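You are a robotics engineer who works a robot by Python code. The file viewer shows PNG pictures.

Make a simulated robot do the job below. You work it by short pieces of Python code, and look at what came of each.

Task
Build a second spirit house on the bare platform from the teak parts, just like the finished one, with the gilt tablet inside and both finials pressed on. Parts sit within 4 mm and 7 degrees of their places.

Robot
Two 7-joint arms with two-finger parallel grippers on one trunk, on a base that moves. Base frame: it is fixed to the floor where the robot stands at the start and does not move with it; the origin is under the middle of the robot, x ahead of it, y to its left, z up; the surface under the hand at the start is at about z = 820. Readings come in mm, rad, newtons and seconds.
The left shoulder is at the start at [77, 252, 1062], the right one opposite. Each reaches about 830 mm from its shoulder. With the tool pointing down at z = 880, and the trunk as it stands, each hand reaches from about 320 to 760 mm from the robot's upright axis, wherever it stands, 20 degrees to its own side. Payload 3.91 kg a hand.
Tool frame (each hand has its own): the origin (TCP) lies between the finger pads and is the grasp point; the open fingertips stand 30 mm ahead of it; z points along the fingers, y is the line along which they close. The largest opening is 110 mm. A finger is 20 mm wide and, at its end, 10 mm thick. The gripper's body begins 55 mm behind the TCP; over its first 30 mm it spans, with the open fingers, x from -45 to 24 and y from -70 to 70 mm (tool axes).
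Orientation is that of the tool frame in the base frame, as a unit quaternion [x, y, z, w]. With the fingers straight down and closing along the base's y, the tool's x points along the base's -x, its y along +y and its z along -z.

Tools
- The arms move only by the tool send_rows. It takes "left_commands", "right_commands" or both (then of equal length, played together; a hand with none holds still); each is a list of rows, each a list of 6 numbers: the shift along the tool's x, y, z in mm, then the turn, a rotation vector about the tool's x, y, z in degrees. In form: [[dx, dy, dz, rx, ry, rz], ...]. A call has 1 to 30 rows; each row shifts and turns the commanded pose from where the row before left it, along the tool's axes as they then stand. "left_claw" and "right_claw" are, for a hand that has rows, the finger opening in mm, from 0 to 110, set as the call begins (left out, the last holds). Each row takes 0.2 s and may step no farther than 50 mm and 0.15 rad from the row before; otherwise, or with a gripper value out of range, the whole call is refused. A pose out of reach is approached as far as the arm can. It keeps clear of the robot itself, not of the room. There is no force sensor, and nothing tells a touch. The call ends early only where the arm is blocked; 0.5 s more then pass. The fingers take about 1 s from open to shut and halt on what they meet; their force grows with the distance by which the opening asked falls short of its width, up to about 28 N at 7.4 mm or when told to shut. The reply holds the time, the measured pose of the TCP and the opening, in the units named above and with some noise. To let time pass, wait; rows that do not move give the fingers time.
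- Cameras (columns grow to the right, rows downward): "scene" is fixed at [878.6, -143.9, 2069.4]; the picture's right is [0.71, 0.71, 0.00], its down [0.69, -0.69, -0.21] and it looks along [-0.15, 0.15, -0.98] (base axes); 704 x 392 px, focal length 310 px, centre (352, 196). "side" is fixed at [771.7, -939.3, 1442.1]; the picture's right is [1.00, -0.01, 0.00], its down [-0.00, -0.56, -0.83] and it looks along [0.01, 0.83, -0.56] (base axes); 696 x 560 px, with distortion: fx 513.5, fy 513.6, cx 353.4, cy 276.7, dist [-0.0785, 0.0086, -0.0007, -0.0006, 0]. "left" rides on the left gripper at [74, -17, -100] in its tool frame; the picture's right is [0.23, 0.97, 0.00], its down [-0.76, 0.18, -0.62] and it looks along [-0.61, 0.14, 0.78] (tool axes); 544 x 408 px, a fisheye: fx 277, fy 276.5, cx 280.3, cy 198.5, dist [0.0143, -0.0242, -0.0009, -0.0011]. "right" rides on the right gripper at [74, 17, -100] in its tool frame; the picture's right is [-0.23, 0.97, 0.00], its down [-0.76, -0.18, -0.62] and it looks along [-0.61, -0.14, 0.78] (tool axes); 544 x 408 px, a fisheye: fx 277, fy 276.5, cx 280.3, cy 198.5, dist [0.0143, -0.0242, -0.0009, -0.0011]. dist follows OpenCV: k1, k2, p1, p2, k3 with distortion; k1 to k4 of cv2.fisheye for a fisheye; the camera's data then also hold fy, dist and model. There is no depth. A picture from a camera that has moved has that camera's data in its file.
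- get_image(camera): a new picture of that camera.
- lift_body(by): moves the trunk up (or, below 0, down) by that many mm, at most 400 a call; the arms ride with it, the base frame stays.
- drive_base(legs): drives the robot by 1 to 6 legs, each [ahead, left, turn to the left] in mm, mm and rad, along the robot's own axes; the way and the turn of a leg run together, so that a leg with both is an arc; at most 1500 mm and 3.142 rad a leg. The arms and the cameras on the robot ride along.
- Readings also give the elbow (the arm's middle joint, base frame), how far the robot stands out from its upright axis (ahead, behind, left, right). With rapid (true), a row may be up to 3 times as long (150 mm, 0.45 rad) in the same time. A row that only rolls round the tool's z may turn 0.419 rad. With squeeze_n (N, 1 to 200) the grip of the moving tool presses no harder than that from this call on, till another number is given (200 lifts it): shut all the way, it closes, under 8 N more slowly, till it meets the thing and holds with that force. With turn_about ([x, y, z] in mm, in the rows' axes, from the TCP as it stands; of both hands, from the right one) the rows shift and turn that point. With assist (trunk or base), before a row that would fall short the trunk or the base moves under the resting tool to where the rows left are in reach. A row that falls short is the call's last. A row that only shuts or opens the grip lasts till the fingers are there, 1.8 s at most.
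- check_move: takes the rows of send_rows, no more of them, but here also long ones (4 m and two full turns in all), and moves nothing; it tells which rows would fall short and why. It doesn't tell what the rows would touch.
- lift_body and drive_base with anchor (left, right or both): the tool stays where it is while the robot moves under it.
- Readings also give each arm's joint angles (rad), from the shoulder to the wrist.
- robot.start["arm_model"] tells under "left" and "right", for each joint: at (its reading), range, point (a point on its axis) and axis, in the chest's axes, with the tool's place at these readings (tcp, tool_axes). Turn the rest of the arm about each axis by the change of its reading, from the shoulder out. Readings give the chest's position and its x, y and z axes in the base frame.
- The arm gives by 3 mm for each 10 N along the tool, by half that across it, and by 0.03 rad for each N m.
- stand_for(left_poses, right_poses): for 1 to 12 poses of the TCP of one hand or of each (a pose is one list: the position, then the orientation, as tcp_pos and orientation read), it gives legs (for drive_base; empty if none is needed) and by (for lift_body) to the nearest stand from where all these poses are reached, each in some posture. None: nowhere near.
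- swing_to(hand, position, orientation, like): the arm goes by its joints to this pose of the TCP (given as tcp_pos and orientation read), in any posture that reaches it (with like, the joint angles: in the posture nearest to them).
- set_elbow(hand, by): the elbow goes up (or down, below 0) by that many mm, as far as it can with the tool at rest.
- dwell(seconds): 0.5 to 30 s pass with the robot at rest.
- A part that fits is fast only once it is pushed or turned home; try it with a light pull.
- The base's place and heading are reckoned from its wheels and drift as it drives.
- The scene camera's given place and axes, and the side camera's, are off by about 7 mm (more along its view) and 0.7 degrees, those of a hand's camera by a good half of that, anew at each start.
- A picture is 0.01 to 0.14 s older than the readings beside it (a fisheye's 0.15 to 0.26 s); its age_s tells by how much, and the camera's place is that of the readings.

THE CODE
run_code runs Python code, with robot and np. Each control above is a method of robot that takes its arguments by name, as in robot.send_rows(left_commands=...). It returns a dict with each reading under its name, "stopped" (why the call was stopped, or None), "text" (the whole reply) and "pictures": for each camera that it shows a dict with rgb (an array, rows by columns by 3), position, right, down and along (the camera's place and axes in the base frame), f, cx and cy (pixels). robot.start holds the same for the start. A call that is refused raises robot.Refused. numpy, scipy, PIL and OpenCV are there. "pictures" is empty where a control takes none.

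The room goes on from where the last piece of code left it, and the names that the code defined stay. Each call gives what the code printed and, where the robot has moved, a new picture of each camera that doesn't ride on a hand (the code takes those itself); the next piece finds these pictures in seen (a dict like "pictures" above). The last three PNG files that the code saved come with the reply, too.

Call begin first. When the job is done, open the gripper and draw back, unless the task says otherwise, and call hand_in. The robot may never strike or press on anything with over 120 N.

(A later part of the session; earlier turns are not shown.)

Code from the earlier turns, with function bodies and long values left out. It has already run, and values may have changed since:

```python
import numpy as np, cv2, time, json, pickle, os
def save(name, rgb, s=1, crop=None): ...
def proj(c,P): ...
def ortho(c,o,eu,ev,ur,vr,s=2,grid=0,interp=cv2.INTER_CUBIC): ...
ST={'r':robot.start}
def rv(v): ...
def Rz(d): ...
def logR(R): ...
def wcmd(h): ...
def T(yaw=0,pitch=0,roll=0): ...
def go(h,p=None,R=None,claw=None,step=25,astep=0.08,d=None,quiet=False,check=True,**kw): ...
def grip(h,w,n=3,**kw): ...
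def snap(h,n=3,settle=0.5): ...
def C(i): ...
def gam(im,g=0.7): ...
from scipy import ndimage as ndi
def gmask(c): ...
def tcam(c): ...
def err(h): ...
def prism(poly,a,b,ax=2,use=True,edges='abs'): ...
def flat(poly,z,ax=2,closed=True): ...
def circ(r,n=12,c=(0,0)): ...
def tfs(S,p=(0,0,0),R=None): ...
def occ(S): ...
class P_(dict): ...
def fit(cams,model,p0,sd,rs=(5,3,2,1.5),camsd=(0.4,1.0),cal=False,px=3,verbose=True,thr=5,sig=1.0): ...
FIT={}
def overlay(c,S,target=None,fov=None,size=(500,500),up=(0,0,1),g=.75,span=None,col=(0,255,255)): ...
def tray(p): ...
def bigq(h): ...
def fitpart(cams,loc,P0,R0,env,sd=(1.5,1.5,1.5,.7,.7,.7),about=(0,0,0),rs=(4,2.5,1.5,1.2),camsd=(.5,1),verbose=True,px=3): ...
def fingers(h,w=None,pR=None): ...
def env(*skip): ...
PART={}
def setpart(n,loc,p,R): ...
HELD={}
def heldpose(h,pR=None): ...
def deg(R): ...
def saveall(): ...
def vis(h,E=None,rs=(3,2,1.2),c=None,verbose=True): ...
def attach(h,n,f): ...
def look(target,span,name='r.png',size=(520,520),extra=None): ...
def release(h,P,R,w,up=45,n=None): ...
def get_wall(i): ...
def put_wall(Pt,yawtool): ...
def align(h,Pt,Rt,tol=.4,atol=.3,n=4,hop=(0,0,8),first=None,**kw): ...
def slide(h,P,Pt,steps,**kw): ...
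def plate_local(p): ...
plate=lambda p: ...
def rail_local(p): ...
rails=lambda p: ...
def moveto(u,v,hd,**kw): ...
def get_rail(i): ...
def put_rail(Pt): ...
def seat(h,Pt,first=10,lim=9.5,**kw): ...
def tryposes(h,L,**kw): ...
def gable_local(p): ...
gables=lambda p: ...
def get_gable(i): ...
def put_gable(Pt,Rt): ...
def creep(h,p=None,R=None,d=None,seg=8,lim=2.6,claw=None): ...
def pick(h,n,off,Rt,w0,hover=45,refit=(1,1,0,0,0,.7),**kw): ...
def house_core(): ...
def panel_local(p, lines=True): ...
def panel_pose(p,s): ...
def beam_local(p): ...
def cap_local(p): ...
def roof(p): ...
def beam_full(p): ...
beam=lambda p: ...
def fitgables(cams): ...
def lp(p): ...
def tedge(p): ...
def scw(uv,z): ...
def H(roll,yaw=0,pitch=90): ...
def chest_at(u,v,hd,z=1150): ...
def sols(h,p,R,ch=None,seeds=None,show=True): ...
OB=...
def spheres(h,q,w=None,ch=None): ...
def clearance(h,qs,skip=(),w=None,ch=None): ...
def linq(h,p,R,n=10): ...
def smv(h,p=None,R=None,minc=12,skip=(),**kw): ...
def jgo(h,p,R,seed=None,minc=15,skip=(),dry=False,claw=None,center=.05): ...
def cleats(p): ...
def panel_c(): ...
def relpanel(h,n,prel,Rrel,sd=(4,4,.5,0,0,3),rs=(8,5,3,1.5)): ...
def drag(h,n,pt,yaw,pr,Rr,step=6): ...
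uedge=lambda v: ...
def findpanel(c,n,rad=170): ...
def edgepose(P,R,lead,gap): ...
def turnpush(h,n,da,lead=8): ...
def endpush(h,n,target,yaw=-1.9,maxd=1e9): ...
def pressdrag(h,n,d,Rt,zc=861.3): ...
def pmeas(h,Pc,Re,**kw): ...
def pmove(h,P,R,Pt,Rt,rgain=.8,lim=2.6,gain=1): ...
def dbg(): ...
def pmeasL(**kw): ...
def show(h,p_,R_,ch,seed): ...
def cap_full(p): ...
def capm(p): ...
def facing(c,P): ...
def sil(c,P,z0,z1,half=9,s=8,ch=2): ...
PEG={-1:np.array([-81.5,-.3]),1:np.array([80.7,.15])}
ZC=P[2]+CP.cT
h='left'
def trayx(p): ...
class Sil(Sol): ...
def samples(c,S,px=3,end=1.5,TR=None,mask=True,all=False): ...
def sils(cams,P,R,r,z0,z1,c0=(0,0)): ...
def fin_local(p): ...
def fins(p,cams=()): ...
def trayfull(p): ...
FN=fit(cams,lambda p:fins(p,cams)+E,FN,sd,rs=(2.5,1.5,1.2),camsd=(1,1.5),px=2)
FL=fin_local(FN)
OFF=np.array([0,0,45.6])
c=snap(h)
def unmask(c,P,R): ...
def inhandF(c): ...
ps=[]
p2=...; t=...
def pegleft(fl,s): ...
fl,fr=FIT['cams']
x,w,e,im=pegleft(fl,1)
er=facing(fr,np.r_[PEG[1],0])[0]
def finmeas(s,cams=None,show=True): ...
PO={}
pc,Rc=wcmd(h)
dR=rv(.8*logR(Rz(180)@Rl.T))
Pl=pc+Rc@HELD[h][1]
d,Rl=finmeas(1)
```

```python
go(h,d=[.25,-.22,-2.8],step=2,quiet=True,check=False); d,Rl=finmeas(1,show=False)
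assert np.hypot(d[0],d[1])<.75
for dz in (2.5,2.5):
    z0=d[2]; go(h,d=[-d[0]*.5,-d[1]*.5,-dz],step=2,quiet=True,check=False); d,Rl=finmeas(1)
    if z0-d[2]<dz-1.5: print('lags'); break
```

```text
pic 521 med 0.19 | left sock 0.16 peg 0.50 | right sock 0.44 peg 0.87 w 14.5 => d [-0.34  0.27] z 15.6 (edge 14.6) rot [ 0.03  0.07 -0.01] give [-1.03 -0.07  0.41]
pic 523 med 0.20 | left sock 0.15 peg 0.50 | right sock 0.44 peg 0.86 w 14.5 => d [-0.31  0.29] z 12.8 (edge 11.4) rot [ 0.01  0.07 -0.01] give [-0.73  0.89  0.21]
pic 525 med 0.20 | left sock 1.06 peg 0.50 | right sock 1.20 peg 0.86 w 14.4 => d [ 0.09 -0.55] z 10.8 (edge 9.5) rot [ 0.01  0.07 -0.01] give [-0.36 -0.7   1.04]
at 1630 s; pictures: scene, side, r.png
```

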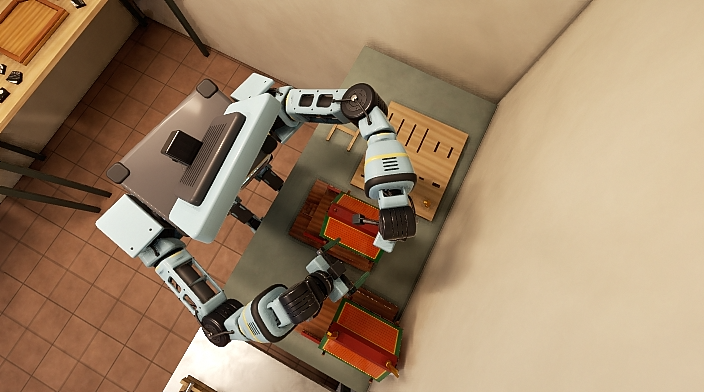

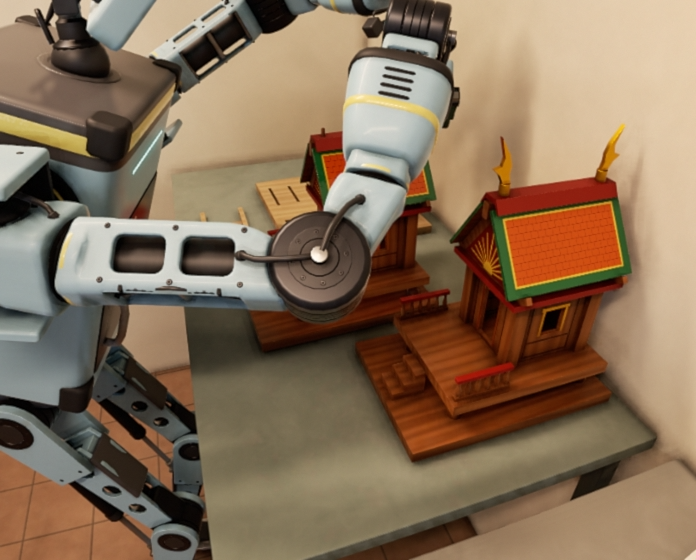

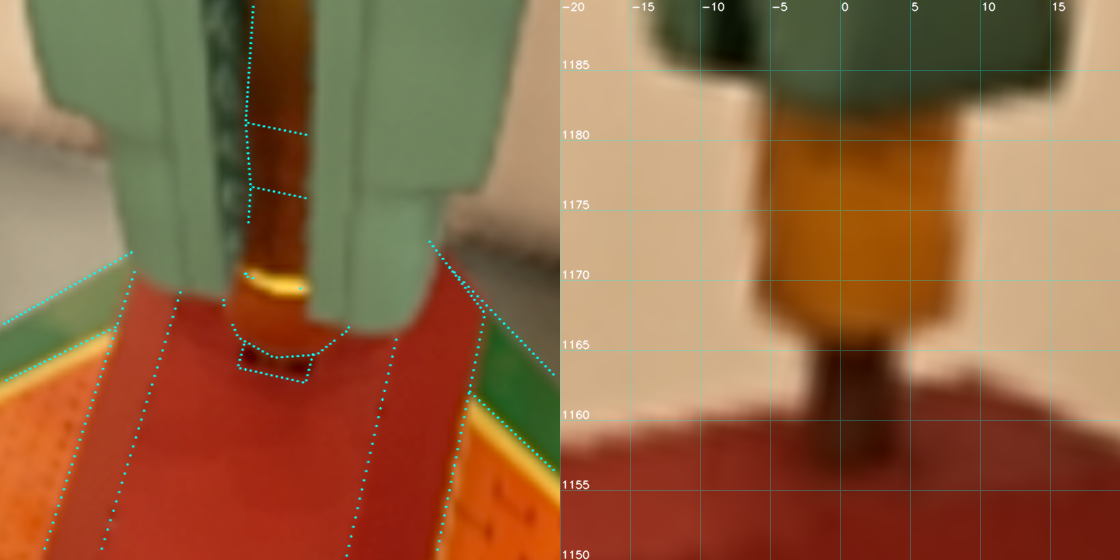

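```python
for k in range(5):
    c_=np.array([0,.2 if k==0 else 0,-2.5]); go(h,d=c_,step=2,quiet=True,check=False); d,Rl=finmeas(1)
    if err(h)[0][2]>6 or d[2]<.8: break
```

```text
pic 527 med 0.20 | left sock 0.96 peg 0.50 | right sock 1.09 peg 0.86 w 14.4 => d [-0.   -0.47] z 8.2 (edge 5.4) rot [ 0.02  0.07 -0.01] give [-0.52 -0.58  0.88]
pic 529 med 0.20 | left sock 0.94 peg 0.50 | right sock 1.07 peg 0.86 w 14.5 => d [-0.01 -0.46] z 5.5 (edge 4.0) rot [ 0.01  0.06 -0.  ] give [-0.52 -0.33  0.88]
pic 531 med 0.19 | left sock 0.96 peg 0.50 | right sock 1.01 peg 0.86 w 14.7 => d [-0.11 -0.5 ] z 2.6 (edge 0.7) rot [ 0.02  0.09 -0.01] give [-0.31 -0.71 -0.07]
pic 533 med 0.19 | left sock 0.74 peg 0.50 | right sock 1.42 peg 0.86 w 15.0 => d [ 0.59 -0.1 ] z 0.6 (edge -3.8) rot [ 0.02  0.07 -0.01] give [ 0.04 -0.82  0.88]
at 1636 s; pictures: scene, side, r.png
```

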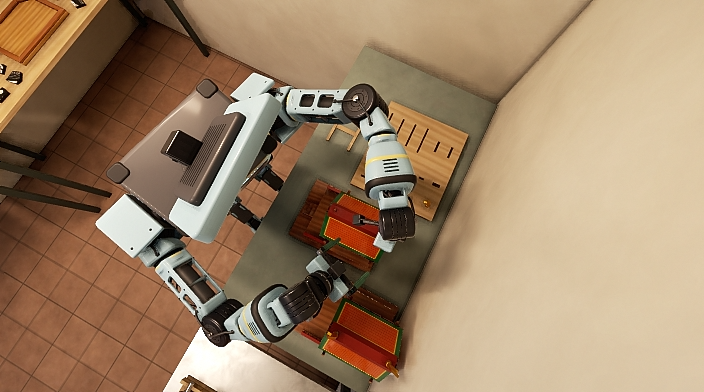

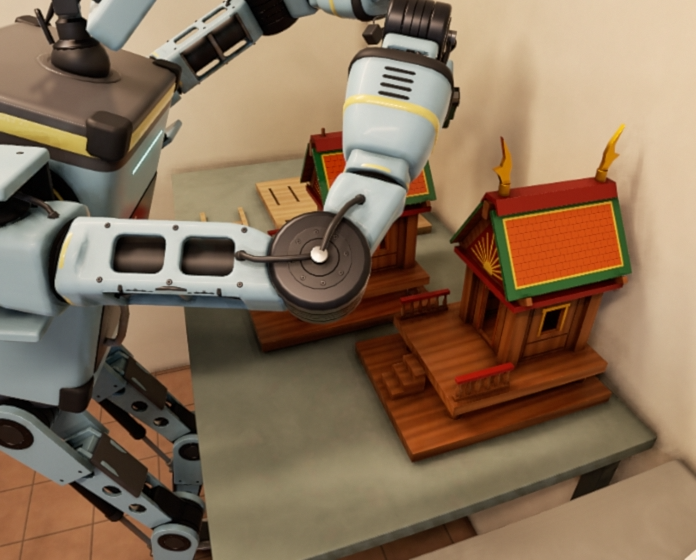

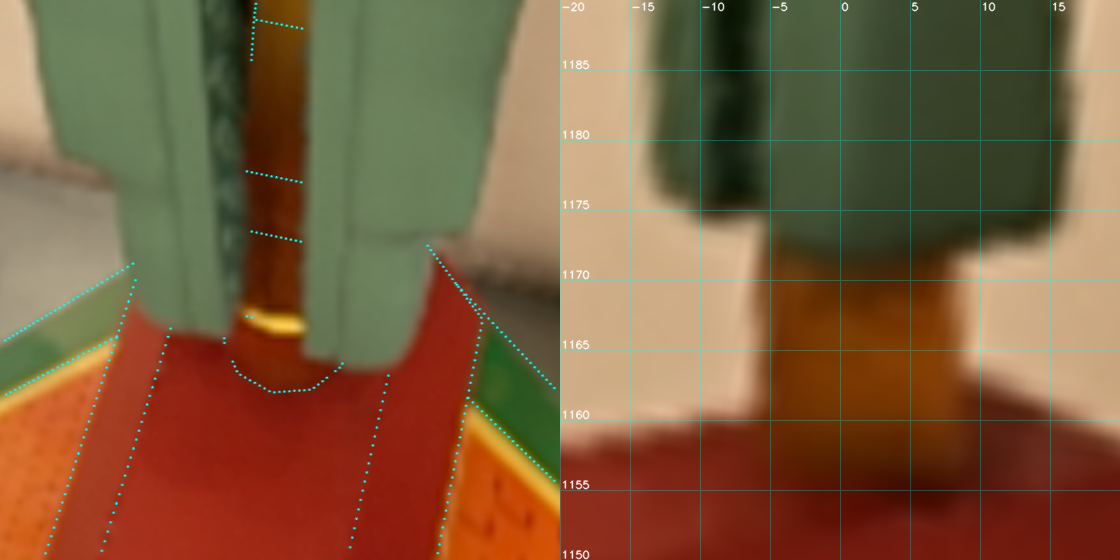

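```python
ZCMD=wcmd(h)[0][2]
for k in range(4):
    go(h,d=[0,0,-2],step=1,quiet=True,check=False); d,Rl=finmeas(1)
    if err(h)[0][2]>8.5: break
print(wcmd(h)[0][2]-ZCMD,ST['r']['left_opening'])
```

```text
pic 535 med 0.19 | left sock 0.53 peg 0.50 | right sock 0.97 peg 0.86 w 14.9 => d [0.14 0.  ] z 0.6 (edge -3.8) rot [ 0.02 -0.01 -0.  ] give [-0.57 -0.8   2.86]
pic 537 med 0.19 | left sock 0.42 peg 0.50 | right sock 0.60 peg 0.86 w 14.8 => d [-0.28  0.02] z 0.5 (edge -3.6) rot [-0.03 -0.07  0.01] give [-0.74 -0.29  4.7 ]
pic 539 med 0.19 | left sock 0.52 peg 0.50 | right sock 0.70 peg 0.86 w 14.7 => d [-0.21 -0.06] z 0.5 (edge -3.6) rot [-0.01 -0.06 -0.  ] give [-0.74 -0.45  6.11]
pic 541 med 0.20 | left sock 0.36 peg 0.50 | right sock 0.40 peg 0.86 w 14.9 => d [-0.51  0.03] z 0.4 (edge -3.6) rot [-0.18 -0.12  0.01] give [-1.09 -0.18  7.51]
-8.000000000003638 6.6
at 1642 s; pictures: scene, side, r.png
```

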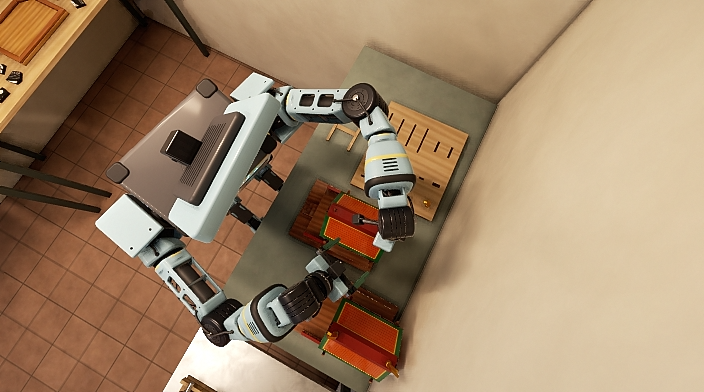

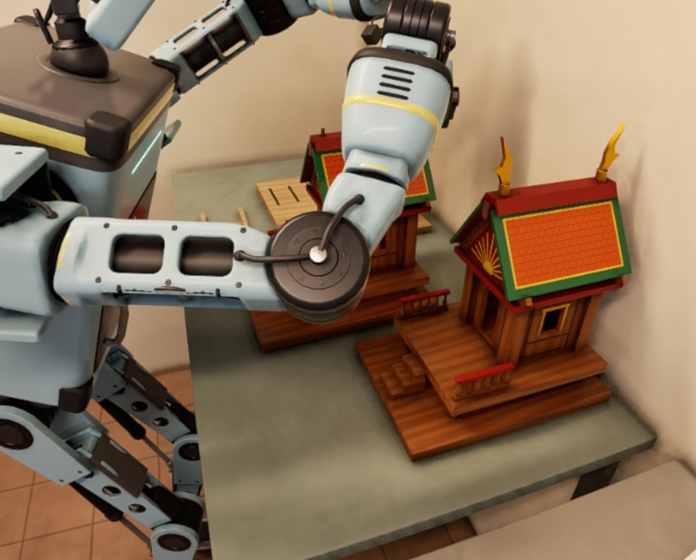

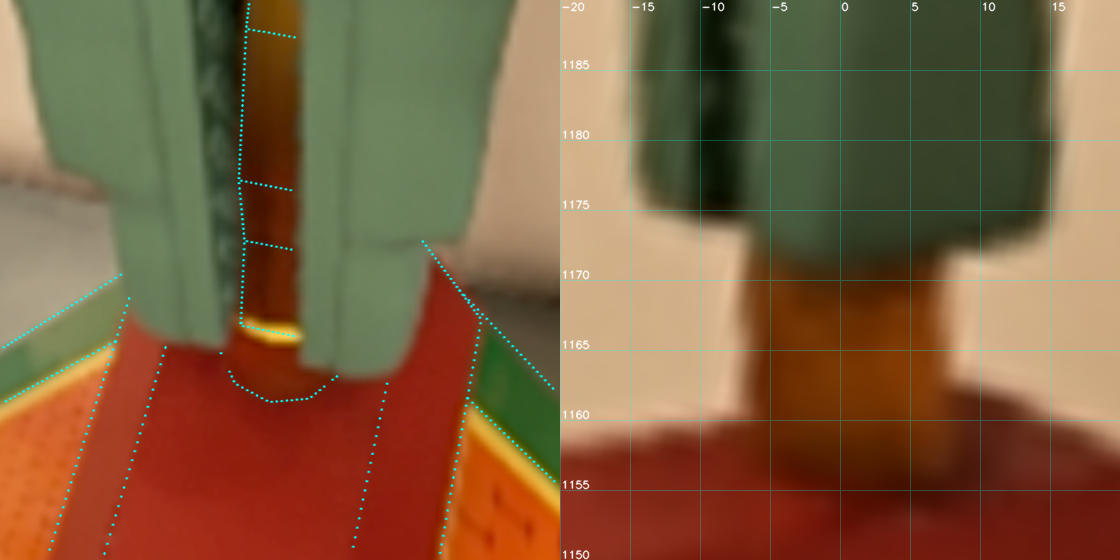

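```python
def capmeas():
    r=snap('right',n=5); E=env('cap','beam','pegs')
    loc,Pk,Rk=PART['cap']; P,R=fitpart([r],loc,Pk,Rk,E+fingers(h)[:2],sd=(.3,.3,2,.3,1.5,.2),camsd=(1,1.5),rs=(4,2.5,1.5,1.2),verbose=False)
    zs=[(P+R@Rk.T@[x,0,0])[2]-Pk[2] for x in(-81,81)]; return np.array(zs),FIT['cams'][0]
def pull(s,steps):
    ims=[]
    for dz in steps:
        go(h,d=[0,0,dz],step=1.5,quiet=True,check=False); d,Rl=finmeas(s,show=False); zs,fr=capmeas(); print('   cmd %+.1f cap ends'%(wcmd(h)[0][2]-ZCMD),zs)
        pg=np.r_[PEG[s],0]; ims.append(gam(ortho(fr,pg,facing(fr,pg)[0],[0,0,1],(-25,25),(1125,1185),8,grid=5)))
    save('a.png',np.hstack(ims))
pull(1,[8,2,1.5])
```

```text
pic 543 med 0.19 | left sock 0.60 peg 0.50 | right sock 1.05 peg 0.86 w 14.9 => d [ 0.2  -0.05] z 0.8 (edge -3.3) rot [ 0.02  0.02 -0.03] give [-0.4  -0.43 -0.08]
   cmd -0.0 cap ends [0.19 0.25]
pic 546 med 0.26 | left sock 0.67 peg 0.50 | right sock 1.29 peg 0.86 w 14.6 => d [ 0.46 -0.06] z 2.2 (edge 3.0) rot [ 0.01 -0.09 -0.  ] give [ 0.22  0.33 -0.18]
   cmd +2.0 cap ends [1.62 1.73]
pic 549 med 0.22 | left sock 0.76 peg 0.50 | right sock 0.89 peg 0.86 w 14.5 => d [-0.13 -0.29] z 4.2 (edge 6.2) rot [ 0.05 -0.06 -0.01] give [-0.61 -0.21  0.56]
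   cmd +3.5 cap ends [3.61 3.66]
at 1649 s; pictures: scene, side, a.png
```

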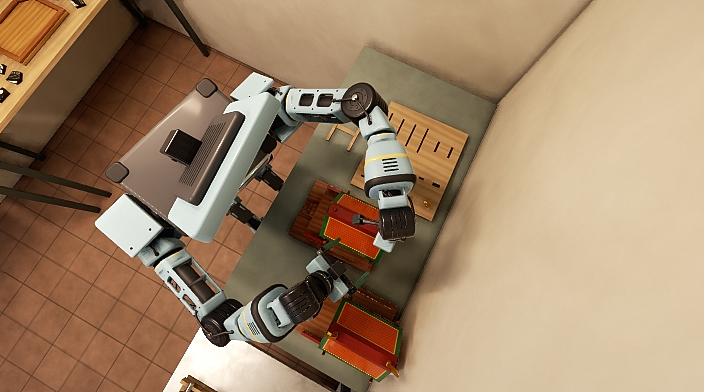

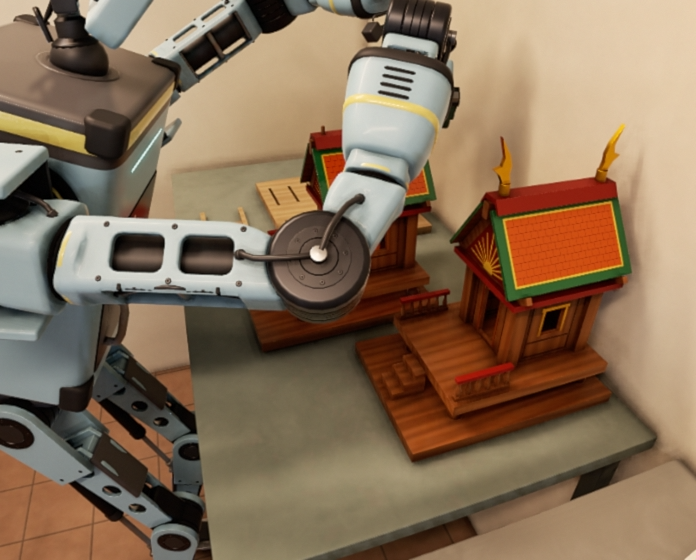

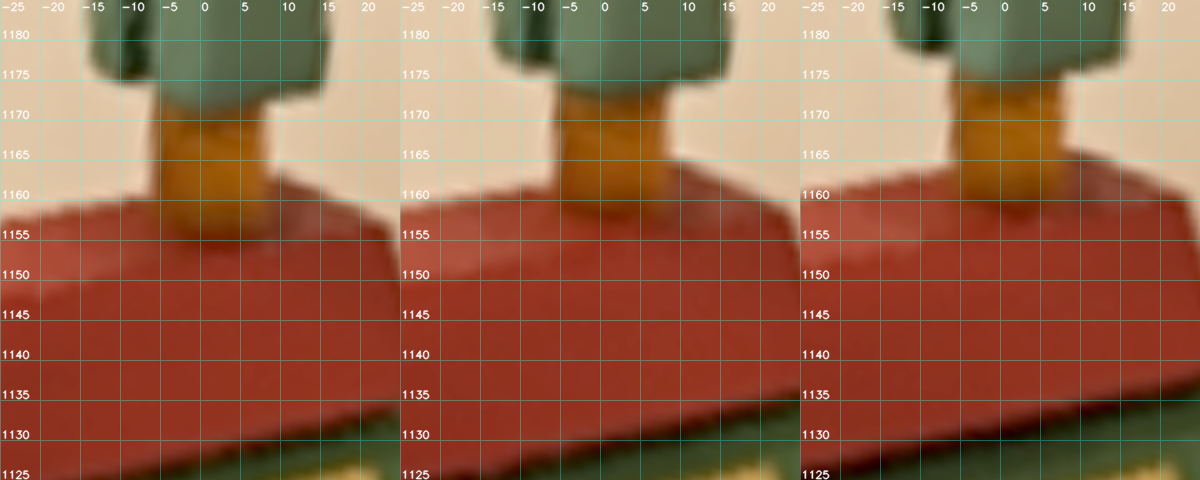

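```python
pull(1,[-2,-1.8,-2.5])
go(h,d=[0,0,2.6],step=1.5,quiet=True,check=False)
P,R=np.r_[PEG[1]+[.6,-.2],ZC+.3],Rz(180)
release(h,P,R,40,up=0)
creep(h,d=[0,0,30],seg=10,lim=3); go(h,d=[0,0,55],step=12,quiet=True)
l=snap('left',n=5); r=snap('right',n=5); cams=[l,r]
P,R=fitpart(cams,FL+sils(cams,P,R,FN.r,1,14),P,R,env('fin0'),sd=(1,1,1,1,1,3),camsd=(1,1.5),rs=(3,2,1.2),px=2); print(P-np.r_[PEG[1],ZC],deg(R@Rz(180).T)); setpart('fin0',FL,P,R)
look([60,0,1180],200,size=(650,650)); print('cap',capmeas()[0]); saveall()
```

```text
pic 552 med 0.26 | left sock 0.68 peg 0.50 | right sock 1.26 peg 0.86 w 14.6 => d [ 0.42 -0.08] z 2.1 (edge 3.1) rot [ 0.02 -0.04 -0.01] give [ 0.06  0.51 -0.23]
   cmd +1.5 cap ends [1.56 1.57]
pic 555 med 0.19 | left sock 0.63 peg 0.50 | right sock 1.43 peg 0.86 w 14.8 => d [0.68 0.03] z 0.7 (edge -3.6) rot [ 0.01  0.04 -0.02] give [0.54 0.24 0.02]
   cmd -0.3 cap ends [0.24 0.05]
pic 558 med 0.19 | left sock 0.59 peg 0.50 | right sock 1.03 peg 0.86 w 14.8 => d [ 0.18 -0.04] z 0.6 (edge -3.8) rot [-0.04 -0.02 -0.02] give [0.28 0.55 1.92]
   cmd -2.8 cap ends [ 0.2  -0.08]
fit n=2934 med=0.18 | x=0.33(0.4) y=-0.21(0.3) z=0.41(0.4) rx=0.16(0.4) ry=-0.01(0.4) rz=-0.41(1.1)
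[ 0.93 -0.41  0.71] [ 0.16 -0.01 -0.41]
cap [ 0.13 -0.04]
at 1664 s; pictures: scene, side, a.png, r.png
```

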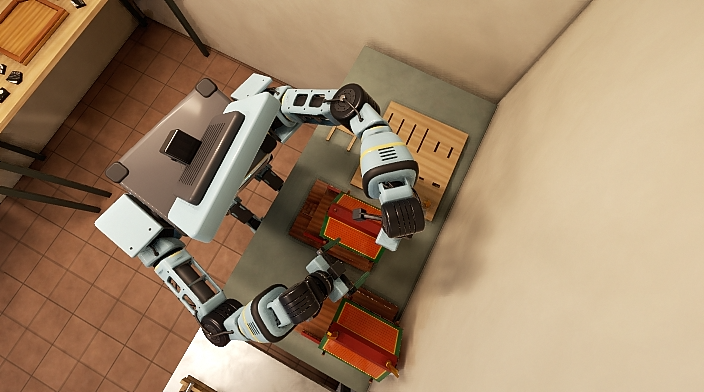

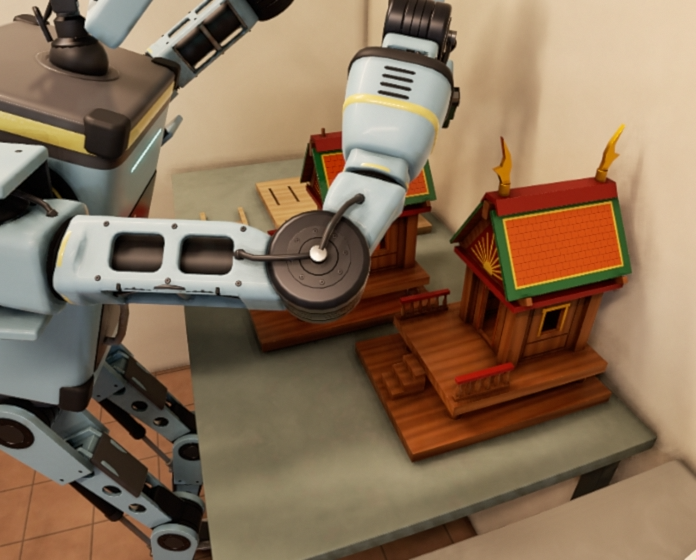

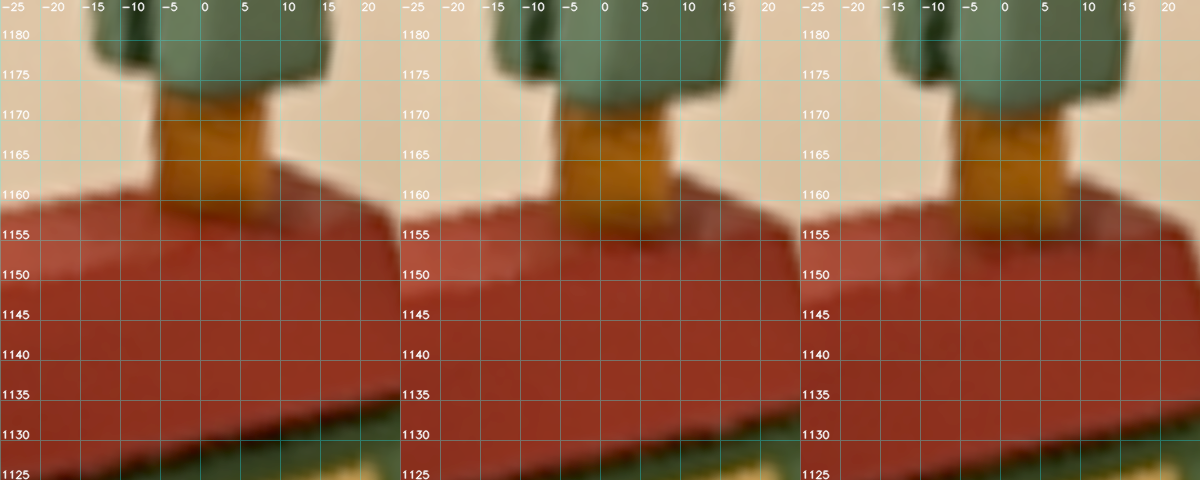

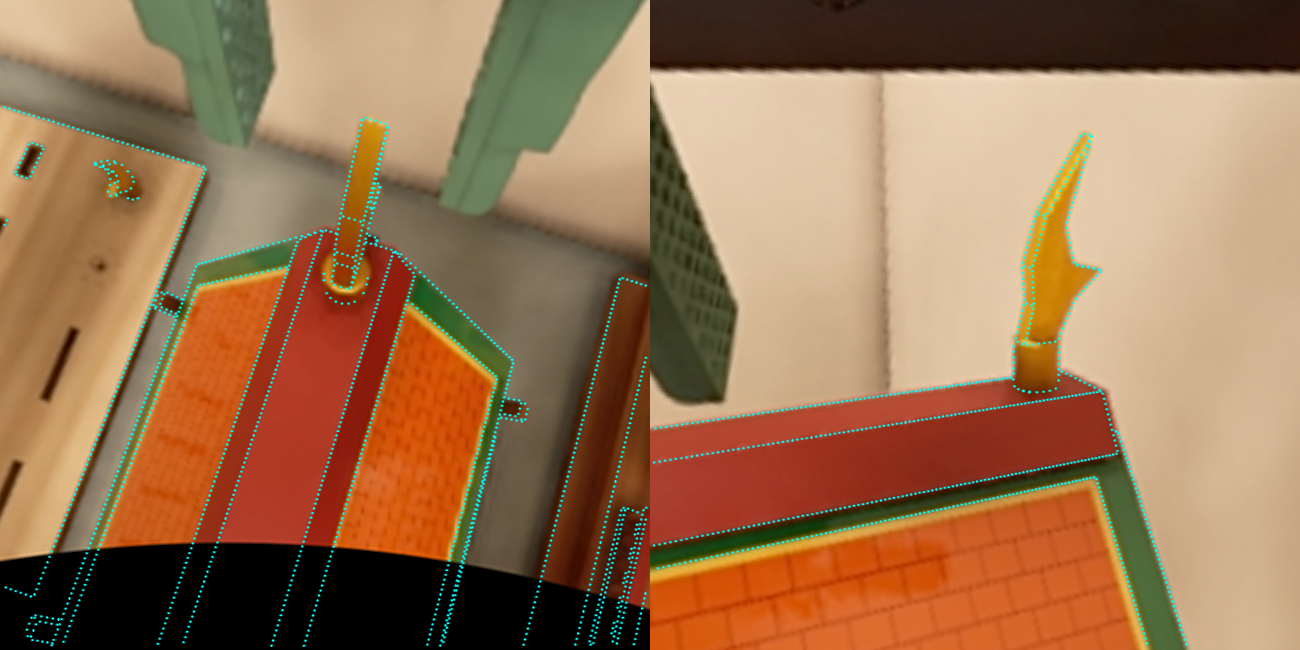

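```python
OB['fin0']=([72,-9,1150],[105,9,1240])
smv(h,np.array([90,130,1285.]),T(0),minc=5,step=15)
smv(h,np.array([150,225,1130.]),T(0),minc=30,claw=34)
loc,P,R=PART['fin1']; Rg=R@T(0)
qs=linq(h,P+[0,0,135],Rg,6); print(qs[-1],clearance(h,qs))
smv(h,P+[0,0,135],Rg,minc=10,claw=34); bigq(h)
f=vis(h)
creep(h,P+OFF+[0,0,45],Rg,seg=15,lim=3); f=vis(h)
save('r.png',overlay(f,env(),P+[0,0,30],span=160,size=(800,600)))
```

```text
l [  89.32  130.74 1286.  ] q [ 2.66  0.64 -1.92  1.18  2.05 -1.89  0.77] clear ('fin0', (15, 'tip'))
l [ 150.2   224.81 1129.2 ] q [ 2.45  0.84 -2.04  1.21  1.91 -1.62  0.56] clear ('wallB', (76, 'wrist'))
[ 2.12  0.7  -2.05  0.93  1.91 -1.36  0.42] [('wallB', (20, 'wrist')), ('fins', (22, 'tip')), ('eaves', (77, 'cam'))]
l [204.84 215.86 978.4 ] q [ 2.14  0.7  -2.05  0.94  1.9  -1.37  0.42] clear ('wallB', (20, 'wrist'))
l q [ 2.14  0.7  -2.05  0.94  1.9  -1.37  0.42] elbow [ -83.13  312.66 1219.9 ]
vis 564 n 242 med 0.12 dp [-0.29 -0.09  0.04 -0.15  0.13 -1.37] vs cmd [-1.08 -0.63 -0.3 ] [ 0.13  0.18 -0.06]
vis 565 n 230 med 0.13 dp [-0.73 -0.19  0.81  0.35  0.29 -1.37] vs cmd [-0.88  0.5  -0.12] [-0.32 -0.07 -0.06]
at 1676 s; pictures: scene, side, r.png
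```

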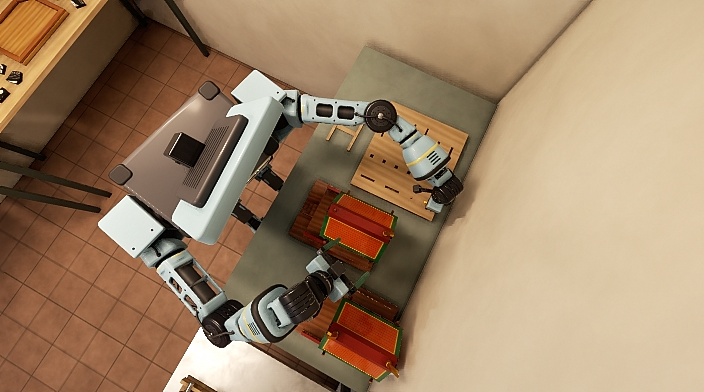

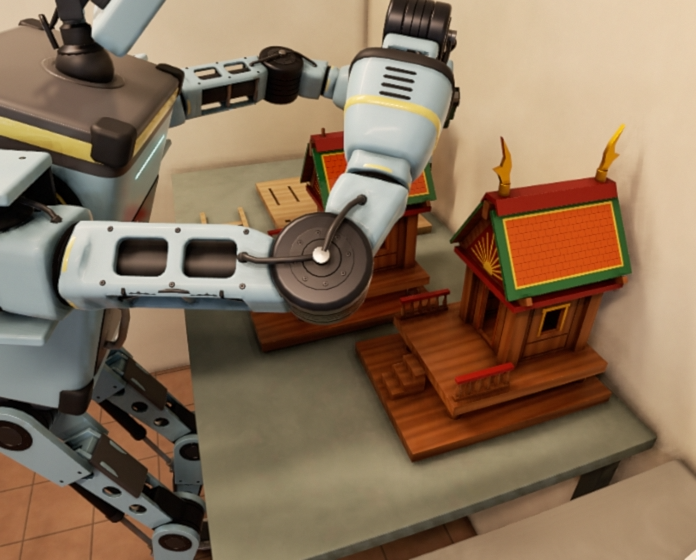

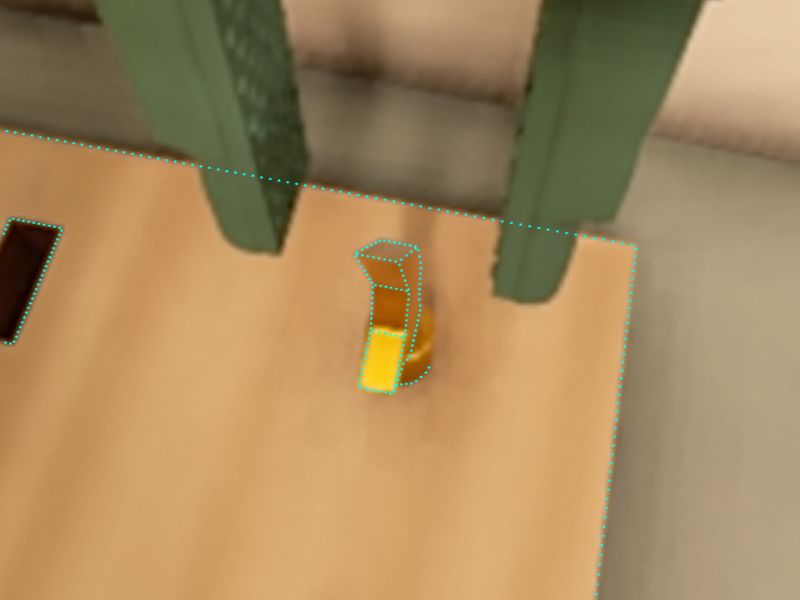

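```python
creep(h,P+OFF+[0,0,6],Rg,seg=13,lim=3); f=vis(h)
creep(h,P+OFF,Rg,lim=3); f=vis(h)
e=R.T@(f['tp']-P); print(e,deg(f['tR']@Rg.T))
if abs(e[1])>.6 or e[2]<45.0 or e[2]>46.6:
    creep(h,P+OFF,Rg,lim=3); f=vis(h); e=R.T@(f['tp']-P); print(e)
assert abs(e[1])<1 and 44.8<e[2]<47
w=grip(h,10,4); print('width',w,*err(h))
assert w<11.5
w=grip(h,0,3); print('width',w,*err(h))
attach(h,'fin1',f); print(HELD[h][1]); OB.pop('fins')
for dz in (3,4,6,8):
    go(h,d=[0,0,dz],step=2,quiet=True,check=False); print(dz,*err(h),ST['r']['left_opening'])
go(h,d=[0,0,20],step=6,quiet=True)
c=snap(h,n=5); save('r.png',overlay(c,tfs(FL,*heldpose(h,(c['tp'],c['tR']))),P+[0,0,55],span=70,size=(700,700))); print(c['id'])
```

```text
vis 566 n 303 med 0.11 dp [-0.93 -0.68  1.26  0.62 -0.08 -1.36] vs cmd [0.64 0.14 0.13] [-0.35 -0.07 -0.06]
vis 567 n 312 med 0.13 dp [-0.39 -0.28  0.84  0.34 -0.5  -1.27] vs cmd [-0.2   0.41 -0.38] [ 0.17  0.18 -0.01]
[-0.2   0.41 45.22] [ 0.17  0.18 -0.01]
width 13.7 [ 0.33  0.02 -0.8 ] [-0.07  0.15 -0.02]
Traceback (most recent call last):
  File "code208", line 8, in <module>
    assert w<11.5
           ^^^^^^
AssertionError
at 1684 s; pictures: scene, side
```

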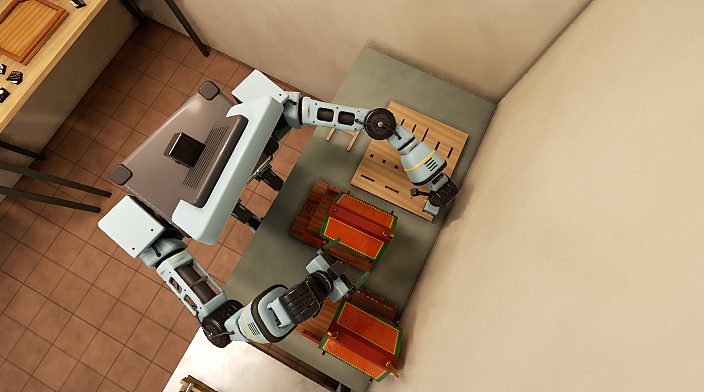

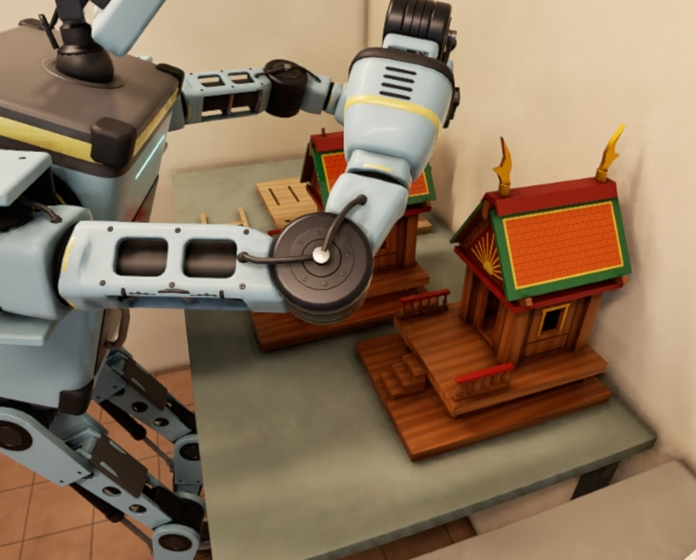

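```python
grip(h,24,4)
go(h,d=[0,-.3,1.2],step=2,quiet=True,check=False); f=vis(h); e=R.T@(f['tp']-P); print(e,deg(f['tR']@Rg.T))
w=grip(h,10,4); print('width',w,*err(h))
save('r.png',overlay(f,env(),P+[0,0,25],span=90,size=(700,700)))
assert w<11.5
w=grip(h,0,3); print('width',w,*err(h))
attach(h,'fin1',f); print(HELD[h][1]); OB.pop('fins')
for dz in (3,4,6,8):
    go(h,d=[0,0,dz],step=2,quiet=True,check=False); print(dz,*err(h),ST['r']['left_opening'])
go(h,d=[0,0,20],step=6,quiet=True)
c=snap(h,n=5); save('a.png',overlay(c,tfs(FL,*heldpose(h,(c['tp'],c['tR']))),P+[0,0,55],span=70,size=(700,700))); print(c['id'])
```

```text
vis 568 n 278 med 0.10 dp [-0.74 -0.57  1.42  0.44  0.44  0.06] vs cmd [-0.02 -0.26  0.35] [ 0.15 -0.19 -0.05]
[-0.26 -0.1  46.77] [ 0.23 -0.1  -0.06]
width 8.6 [ 0.68  0.35 -1.5 ] [ 0.01 -0.15 -0.04]
width 6.5 [ 0.68  0.35 -1.5 ] [ 0.01 -0.15 -0.04]
[-0.19 -0.08 46.77]
3 [ 0.82  0.23 -1.89] [-0.   -0.13 -0.03] 6.5
4 [ 1.82  1.14 -1.73] [ 0.06 -0.19  0.12] 6.5
6 [ 0.82  0.54 -1.09] [ 0.08 -0.15  0.06] 6.5
8 [ 0.29  1.37 -1.61] [ 0.07 -0.17  0.12] 6.5
569
at 1695 s; pictures: scene, side, r.png, a.png
```

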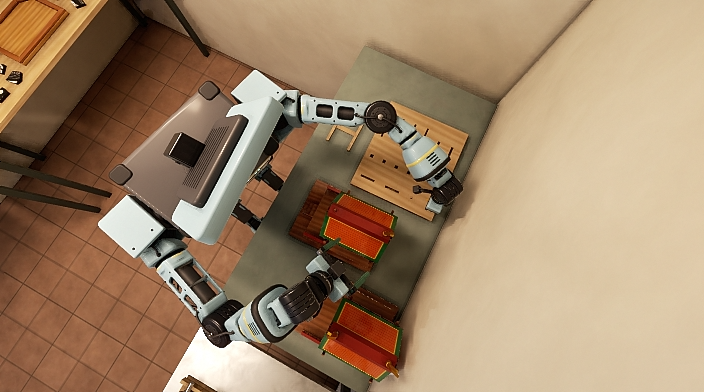

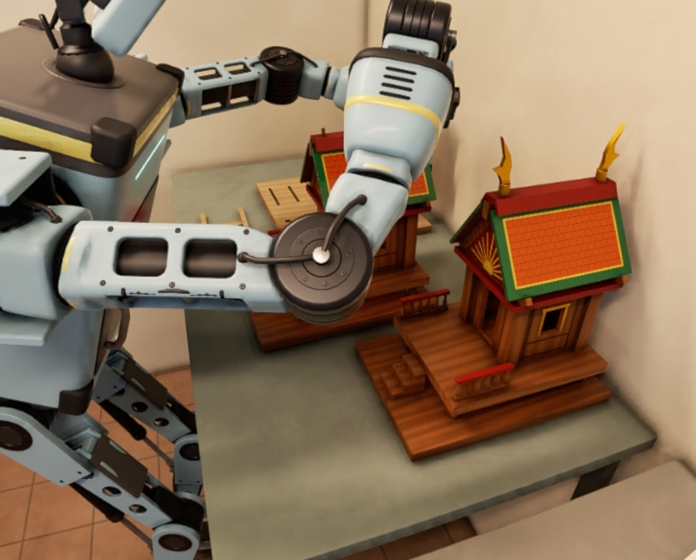

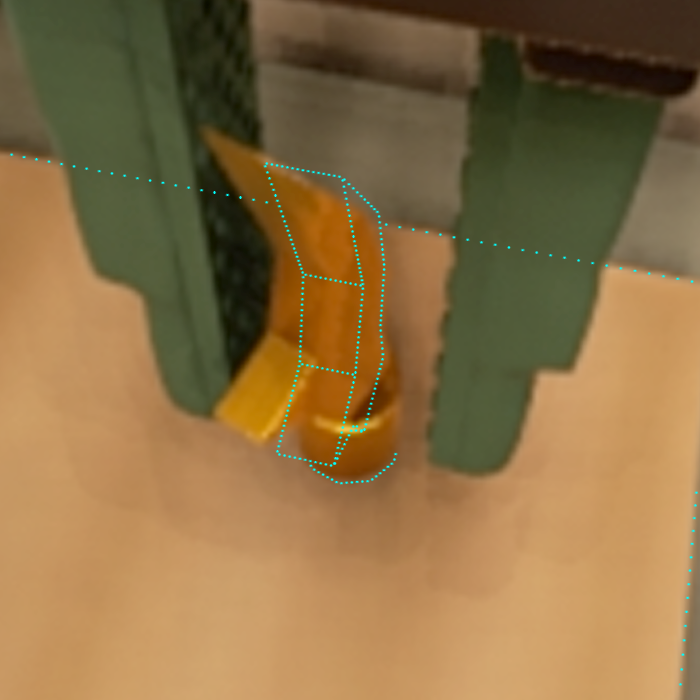

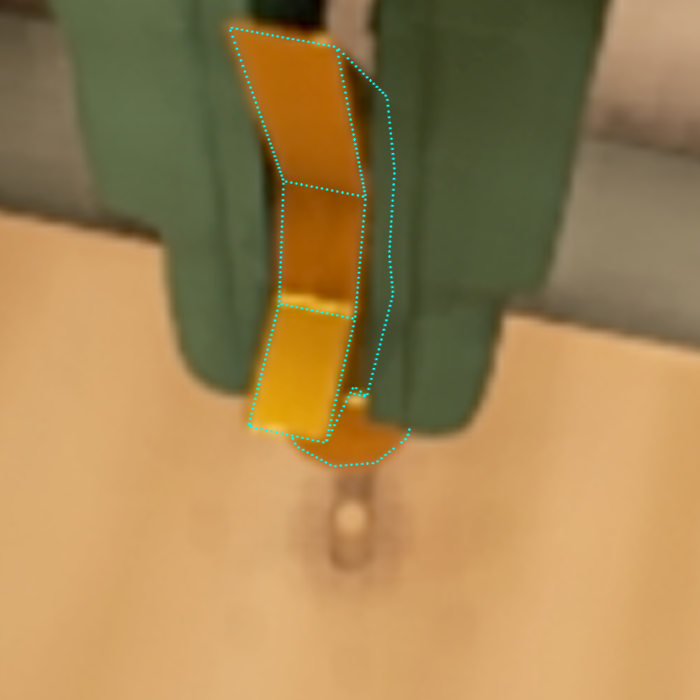

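```python
n,p,Rr=HELD[h]; t=tcam(c); t['raw']=c['raw']; m=unmask(c,*heldpose(h,(c['tp'],c['tR'])))['mask']
V=np.array([[x,y,z] for x,z in((-25,30),(-22,82),(-12,82),(-6,15),(-12,15)) for y in(-5,5)])@Rr.T+p
cv2.fillPoly(m,[cv2.convexHull(proj(t,V).astype(np.int32))],1); t['mask']=m
ring=[flat([(FN.r*1.012*np.cos(a+b),FN.r*1.012*np.sin(a+b)) for a in np.arange(10)*np.pi/5],0) for b in(0,np.pi/15,2*np.pi/15)]
p2,R2=fitpart([t],FL[:2]+ring,p,Rr,fingers(h,6.5,(np.zeros(3),np.eye(3)))[:2],sd=(.7,.5,.7,.2,1,.3),camsd=None,rs=(2.5,1.5,1.2),px=1.5); print(p2,deg(R2@Rr.T))
HELD[h]=(n,p2,R2)
smv(h,np.array([150,235,1060.]),T(0),minc=10,step=15)
smv(h,np.array([-30,170,1243.]),T(0),minc=30,step=18); bigq(h)
smv('right',np.array([-110,-125,1222.]),T(72,45),minc=40); bigq('right')
smv(h,np.array([-81.3,-.3,1243.]),T(0),minc=15,step=14); bigq(h)
l=snap('left',n=5); r=snap('right',n=5); print(l['id'])
PO={}
d,Rl=finmeas(-1,[l,r])
save('c.png',np.hstack([l['rgb'],r['rgb']]))
save('a.png',np.hstack([overlay(c_,FIT['S'],np.array([-81,0,1205.]),span=110,size=(600,700)) for c_ in FIT['cams']]))
```

```text
fit n=132 med=0.26 | x=0.47(0.3) y=0.08(0.2) z=-0.17(0.6) rx=-0.00(0.1) ry=0.55(0.2) rz=-0.01(0.3)
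[ 0.29  0.   46.6 ] [-0.    0.55 -0.01]
l [ 150.06  235.21 1058.4 ] q [ 2.37  0.9  -2.06  1.29  1.86 -1.5   0.58] clear ('wallB', (26, 'wrist'))
l [ -30.36  171.41 1244.6 ] q [ 2.77  1.   -1.84  1.82  2.1  -1.88  1.1 ] clear ('eaves', (94, 'body'))
l q [ 2.77  1.   -1.84  1.82  2.1  -1.88  1.1 ] elbow [-186.06  415.35 1326.4 ]
r [-109.8  -125.77 1220.7 ] q [ 1.74  0.33 -0.74  1.95  1.62 -1.56  0.04] clear ('ridge', (56, 'tip'))
r q [ 1.74  0.33 -0.74  1.95  1.62 -1.56  0.04] elbow [-233.28 -455.98 1137.9 ]
l [ -80.62   -0.79 1243.3 ] q [ 2.73  0.59 -1.77  1.8   2.24 -1.67  1.44] clear ('ridge', (23, 'held'))
l q [ 2.73  0.59 -1.77  1.8   2.24 -1.67  1.44] elbow [-143.36  296.88 1382.3 ]
570
  left peg 0.47910867478716723 0.34947379555782376 5.988221230758653 6.029059167831191
pic 570 med 0.22 | left sock -0.72 peg 0.41 | right sock -0.45 peg 0.53 w 14.4 => d [-0.68  1.01] z 38.4 (edge 38.8) rot [-0.14  0.72  0.08] give [ 1.09 -0.02  0.1 ]
at 1707 s; pictures: scene, side, r.png, c.png, a.png
```

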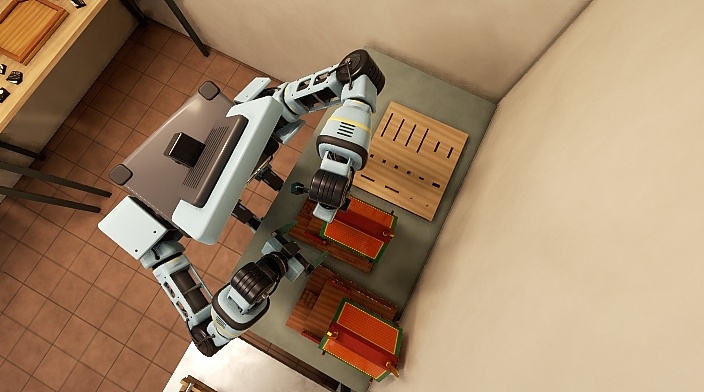

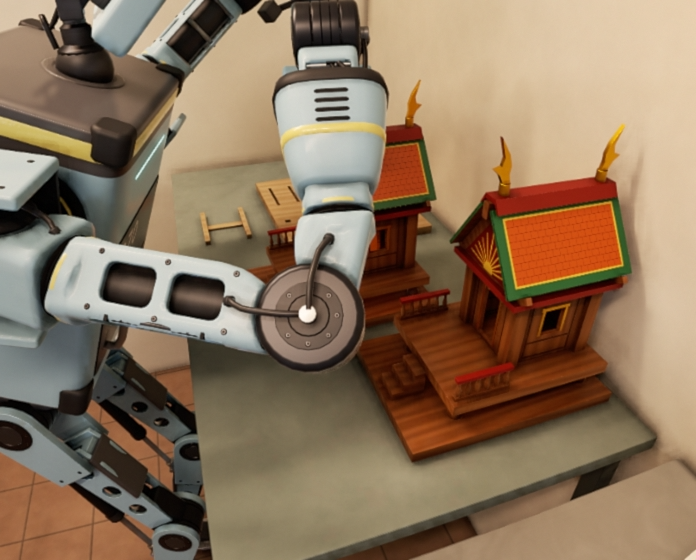

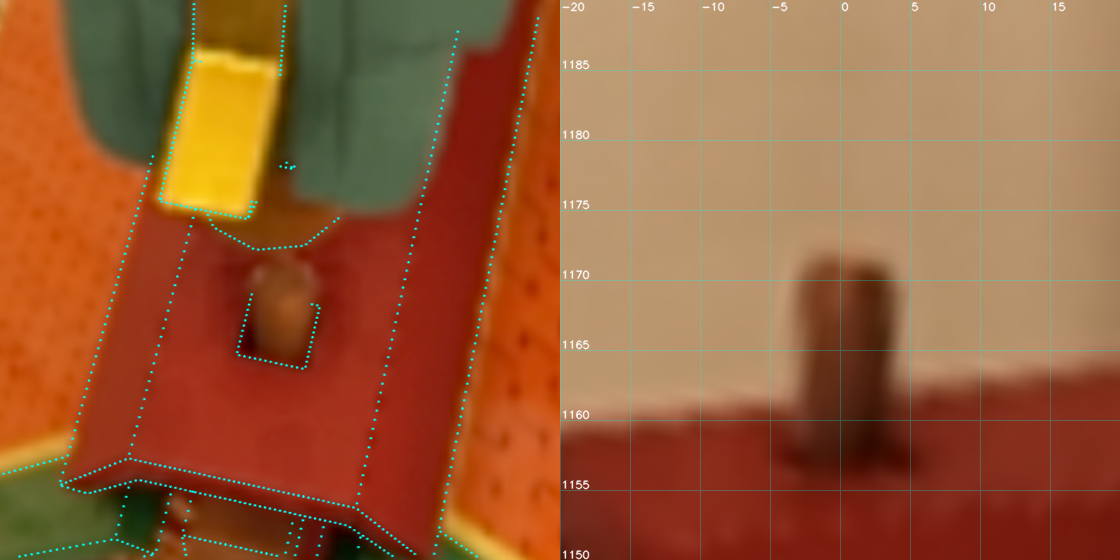

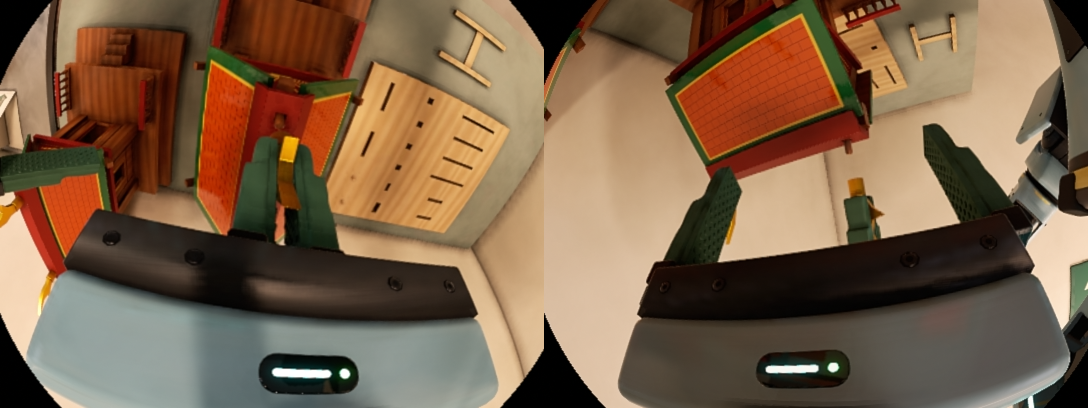

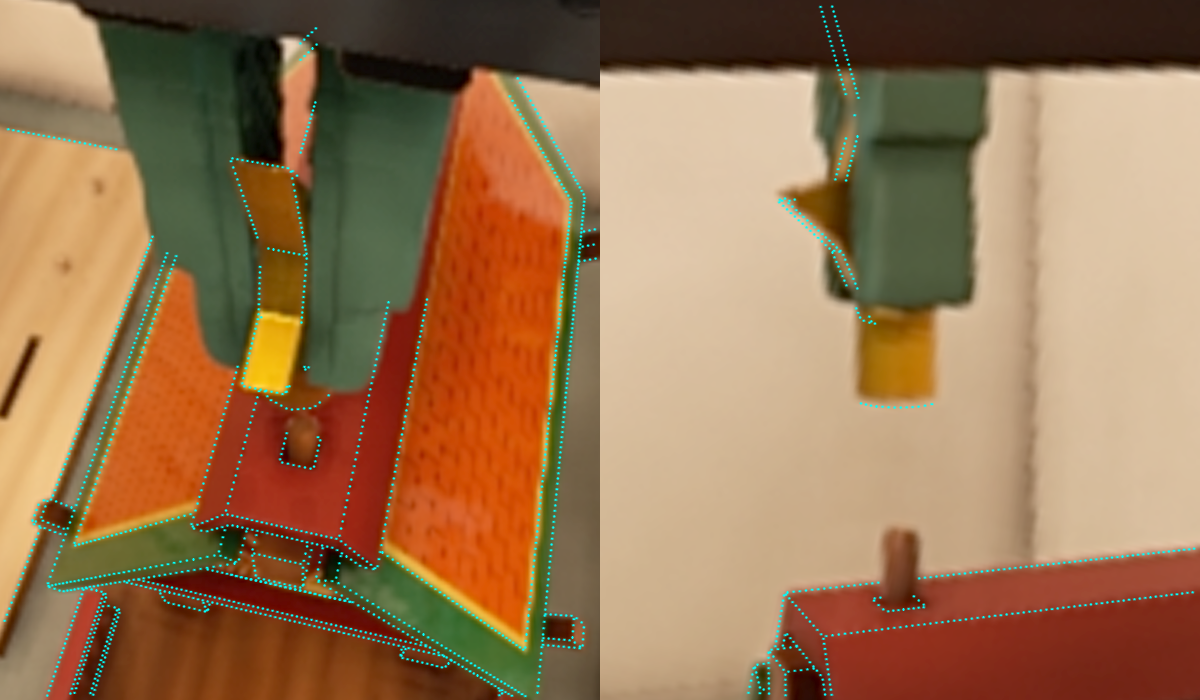

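```python
HELD[h]=(HELD[h][0],np.array([.2,0,45.6]),HELD[h][2])
pc,Rc=wcmd(h); dR=rv(.6*logR(Rl.T)); Pl=pc+Rc@HELD[h][1]
creep(h,Pl+[-d[0],-d[1],29-d[2]]+dR@(pc-Pl),dR@Rc)
d,Rl=finmeas(-1,show=False)
creep(h,d=[-d[0]*.7,-d[1]*.7,18.5-d[2]])
d,Rl=finmeas(-1)
```

```text
left peg 0.3396076451322544 0.48694340141920267 6.900020697907543 6.850193708729462
pic 572 med 0.21 | left sock 0.21 peg 0.41 | right sock 0.37 peg 0.54 w 14.7 => d [-0.12  0.18] z 30.2 (edge 29.3) rot [0.05 0.25 0.08] give [ 1.03 -0.06  0.55]
pic 574 med 0.21 | left sock 0.17 peg 0.41 | right sock 0.22 peg 0.53 w 14.4 => d [-0.26  0.19] z 18.5 (edge 17.4) rot [0.07 0.24 0.07] give [ 0.76 -0.06  0.95]
at 1712 s; pictures: scene, side, r.png
```

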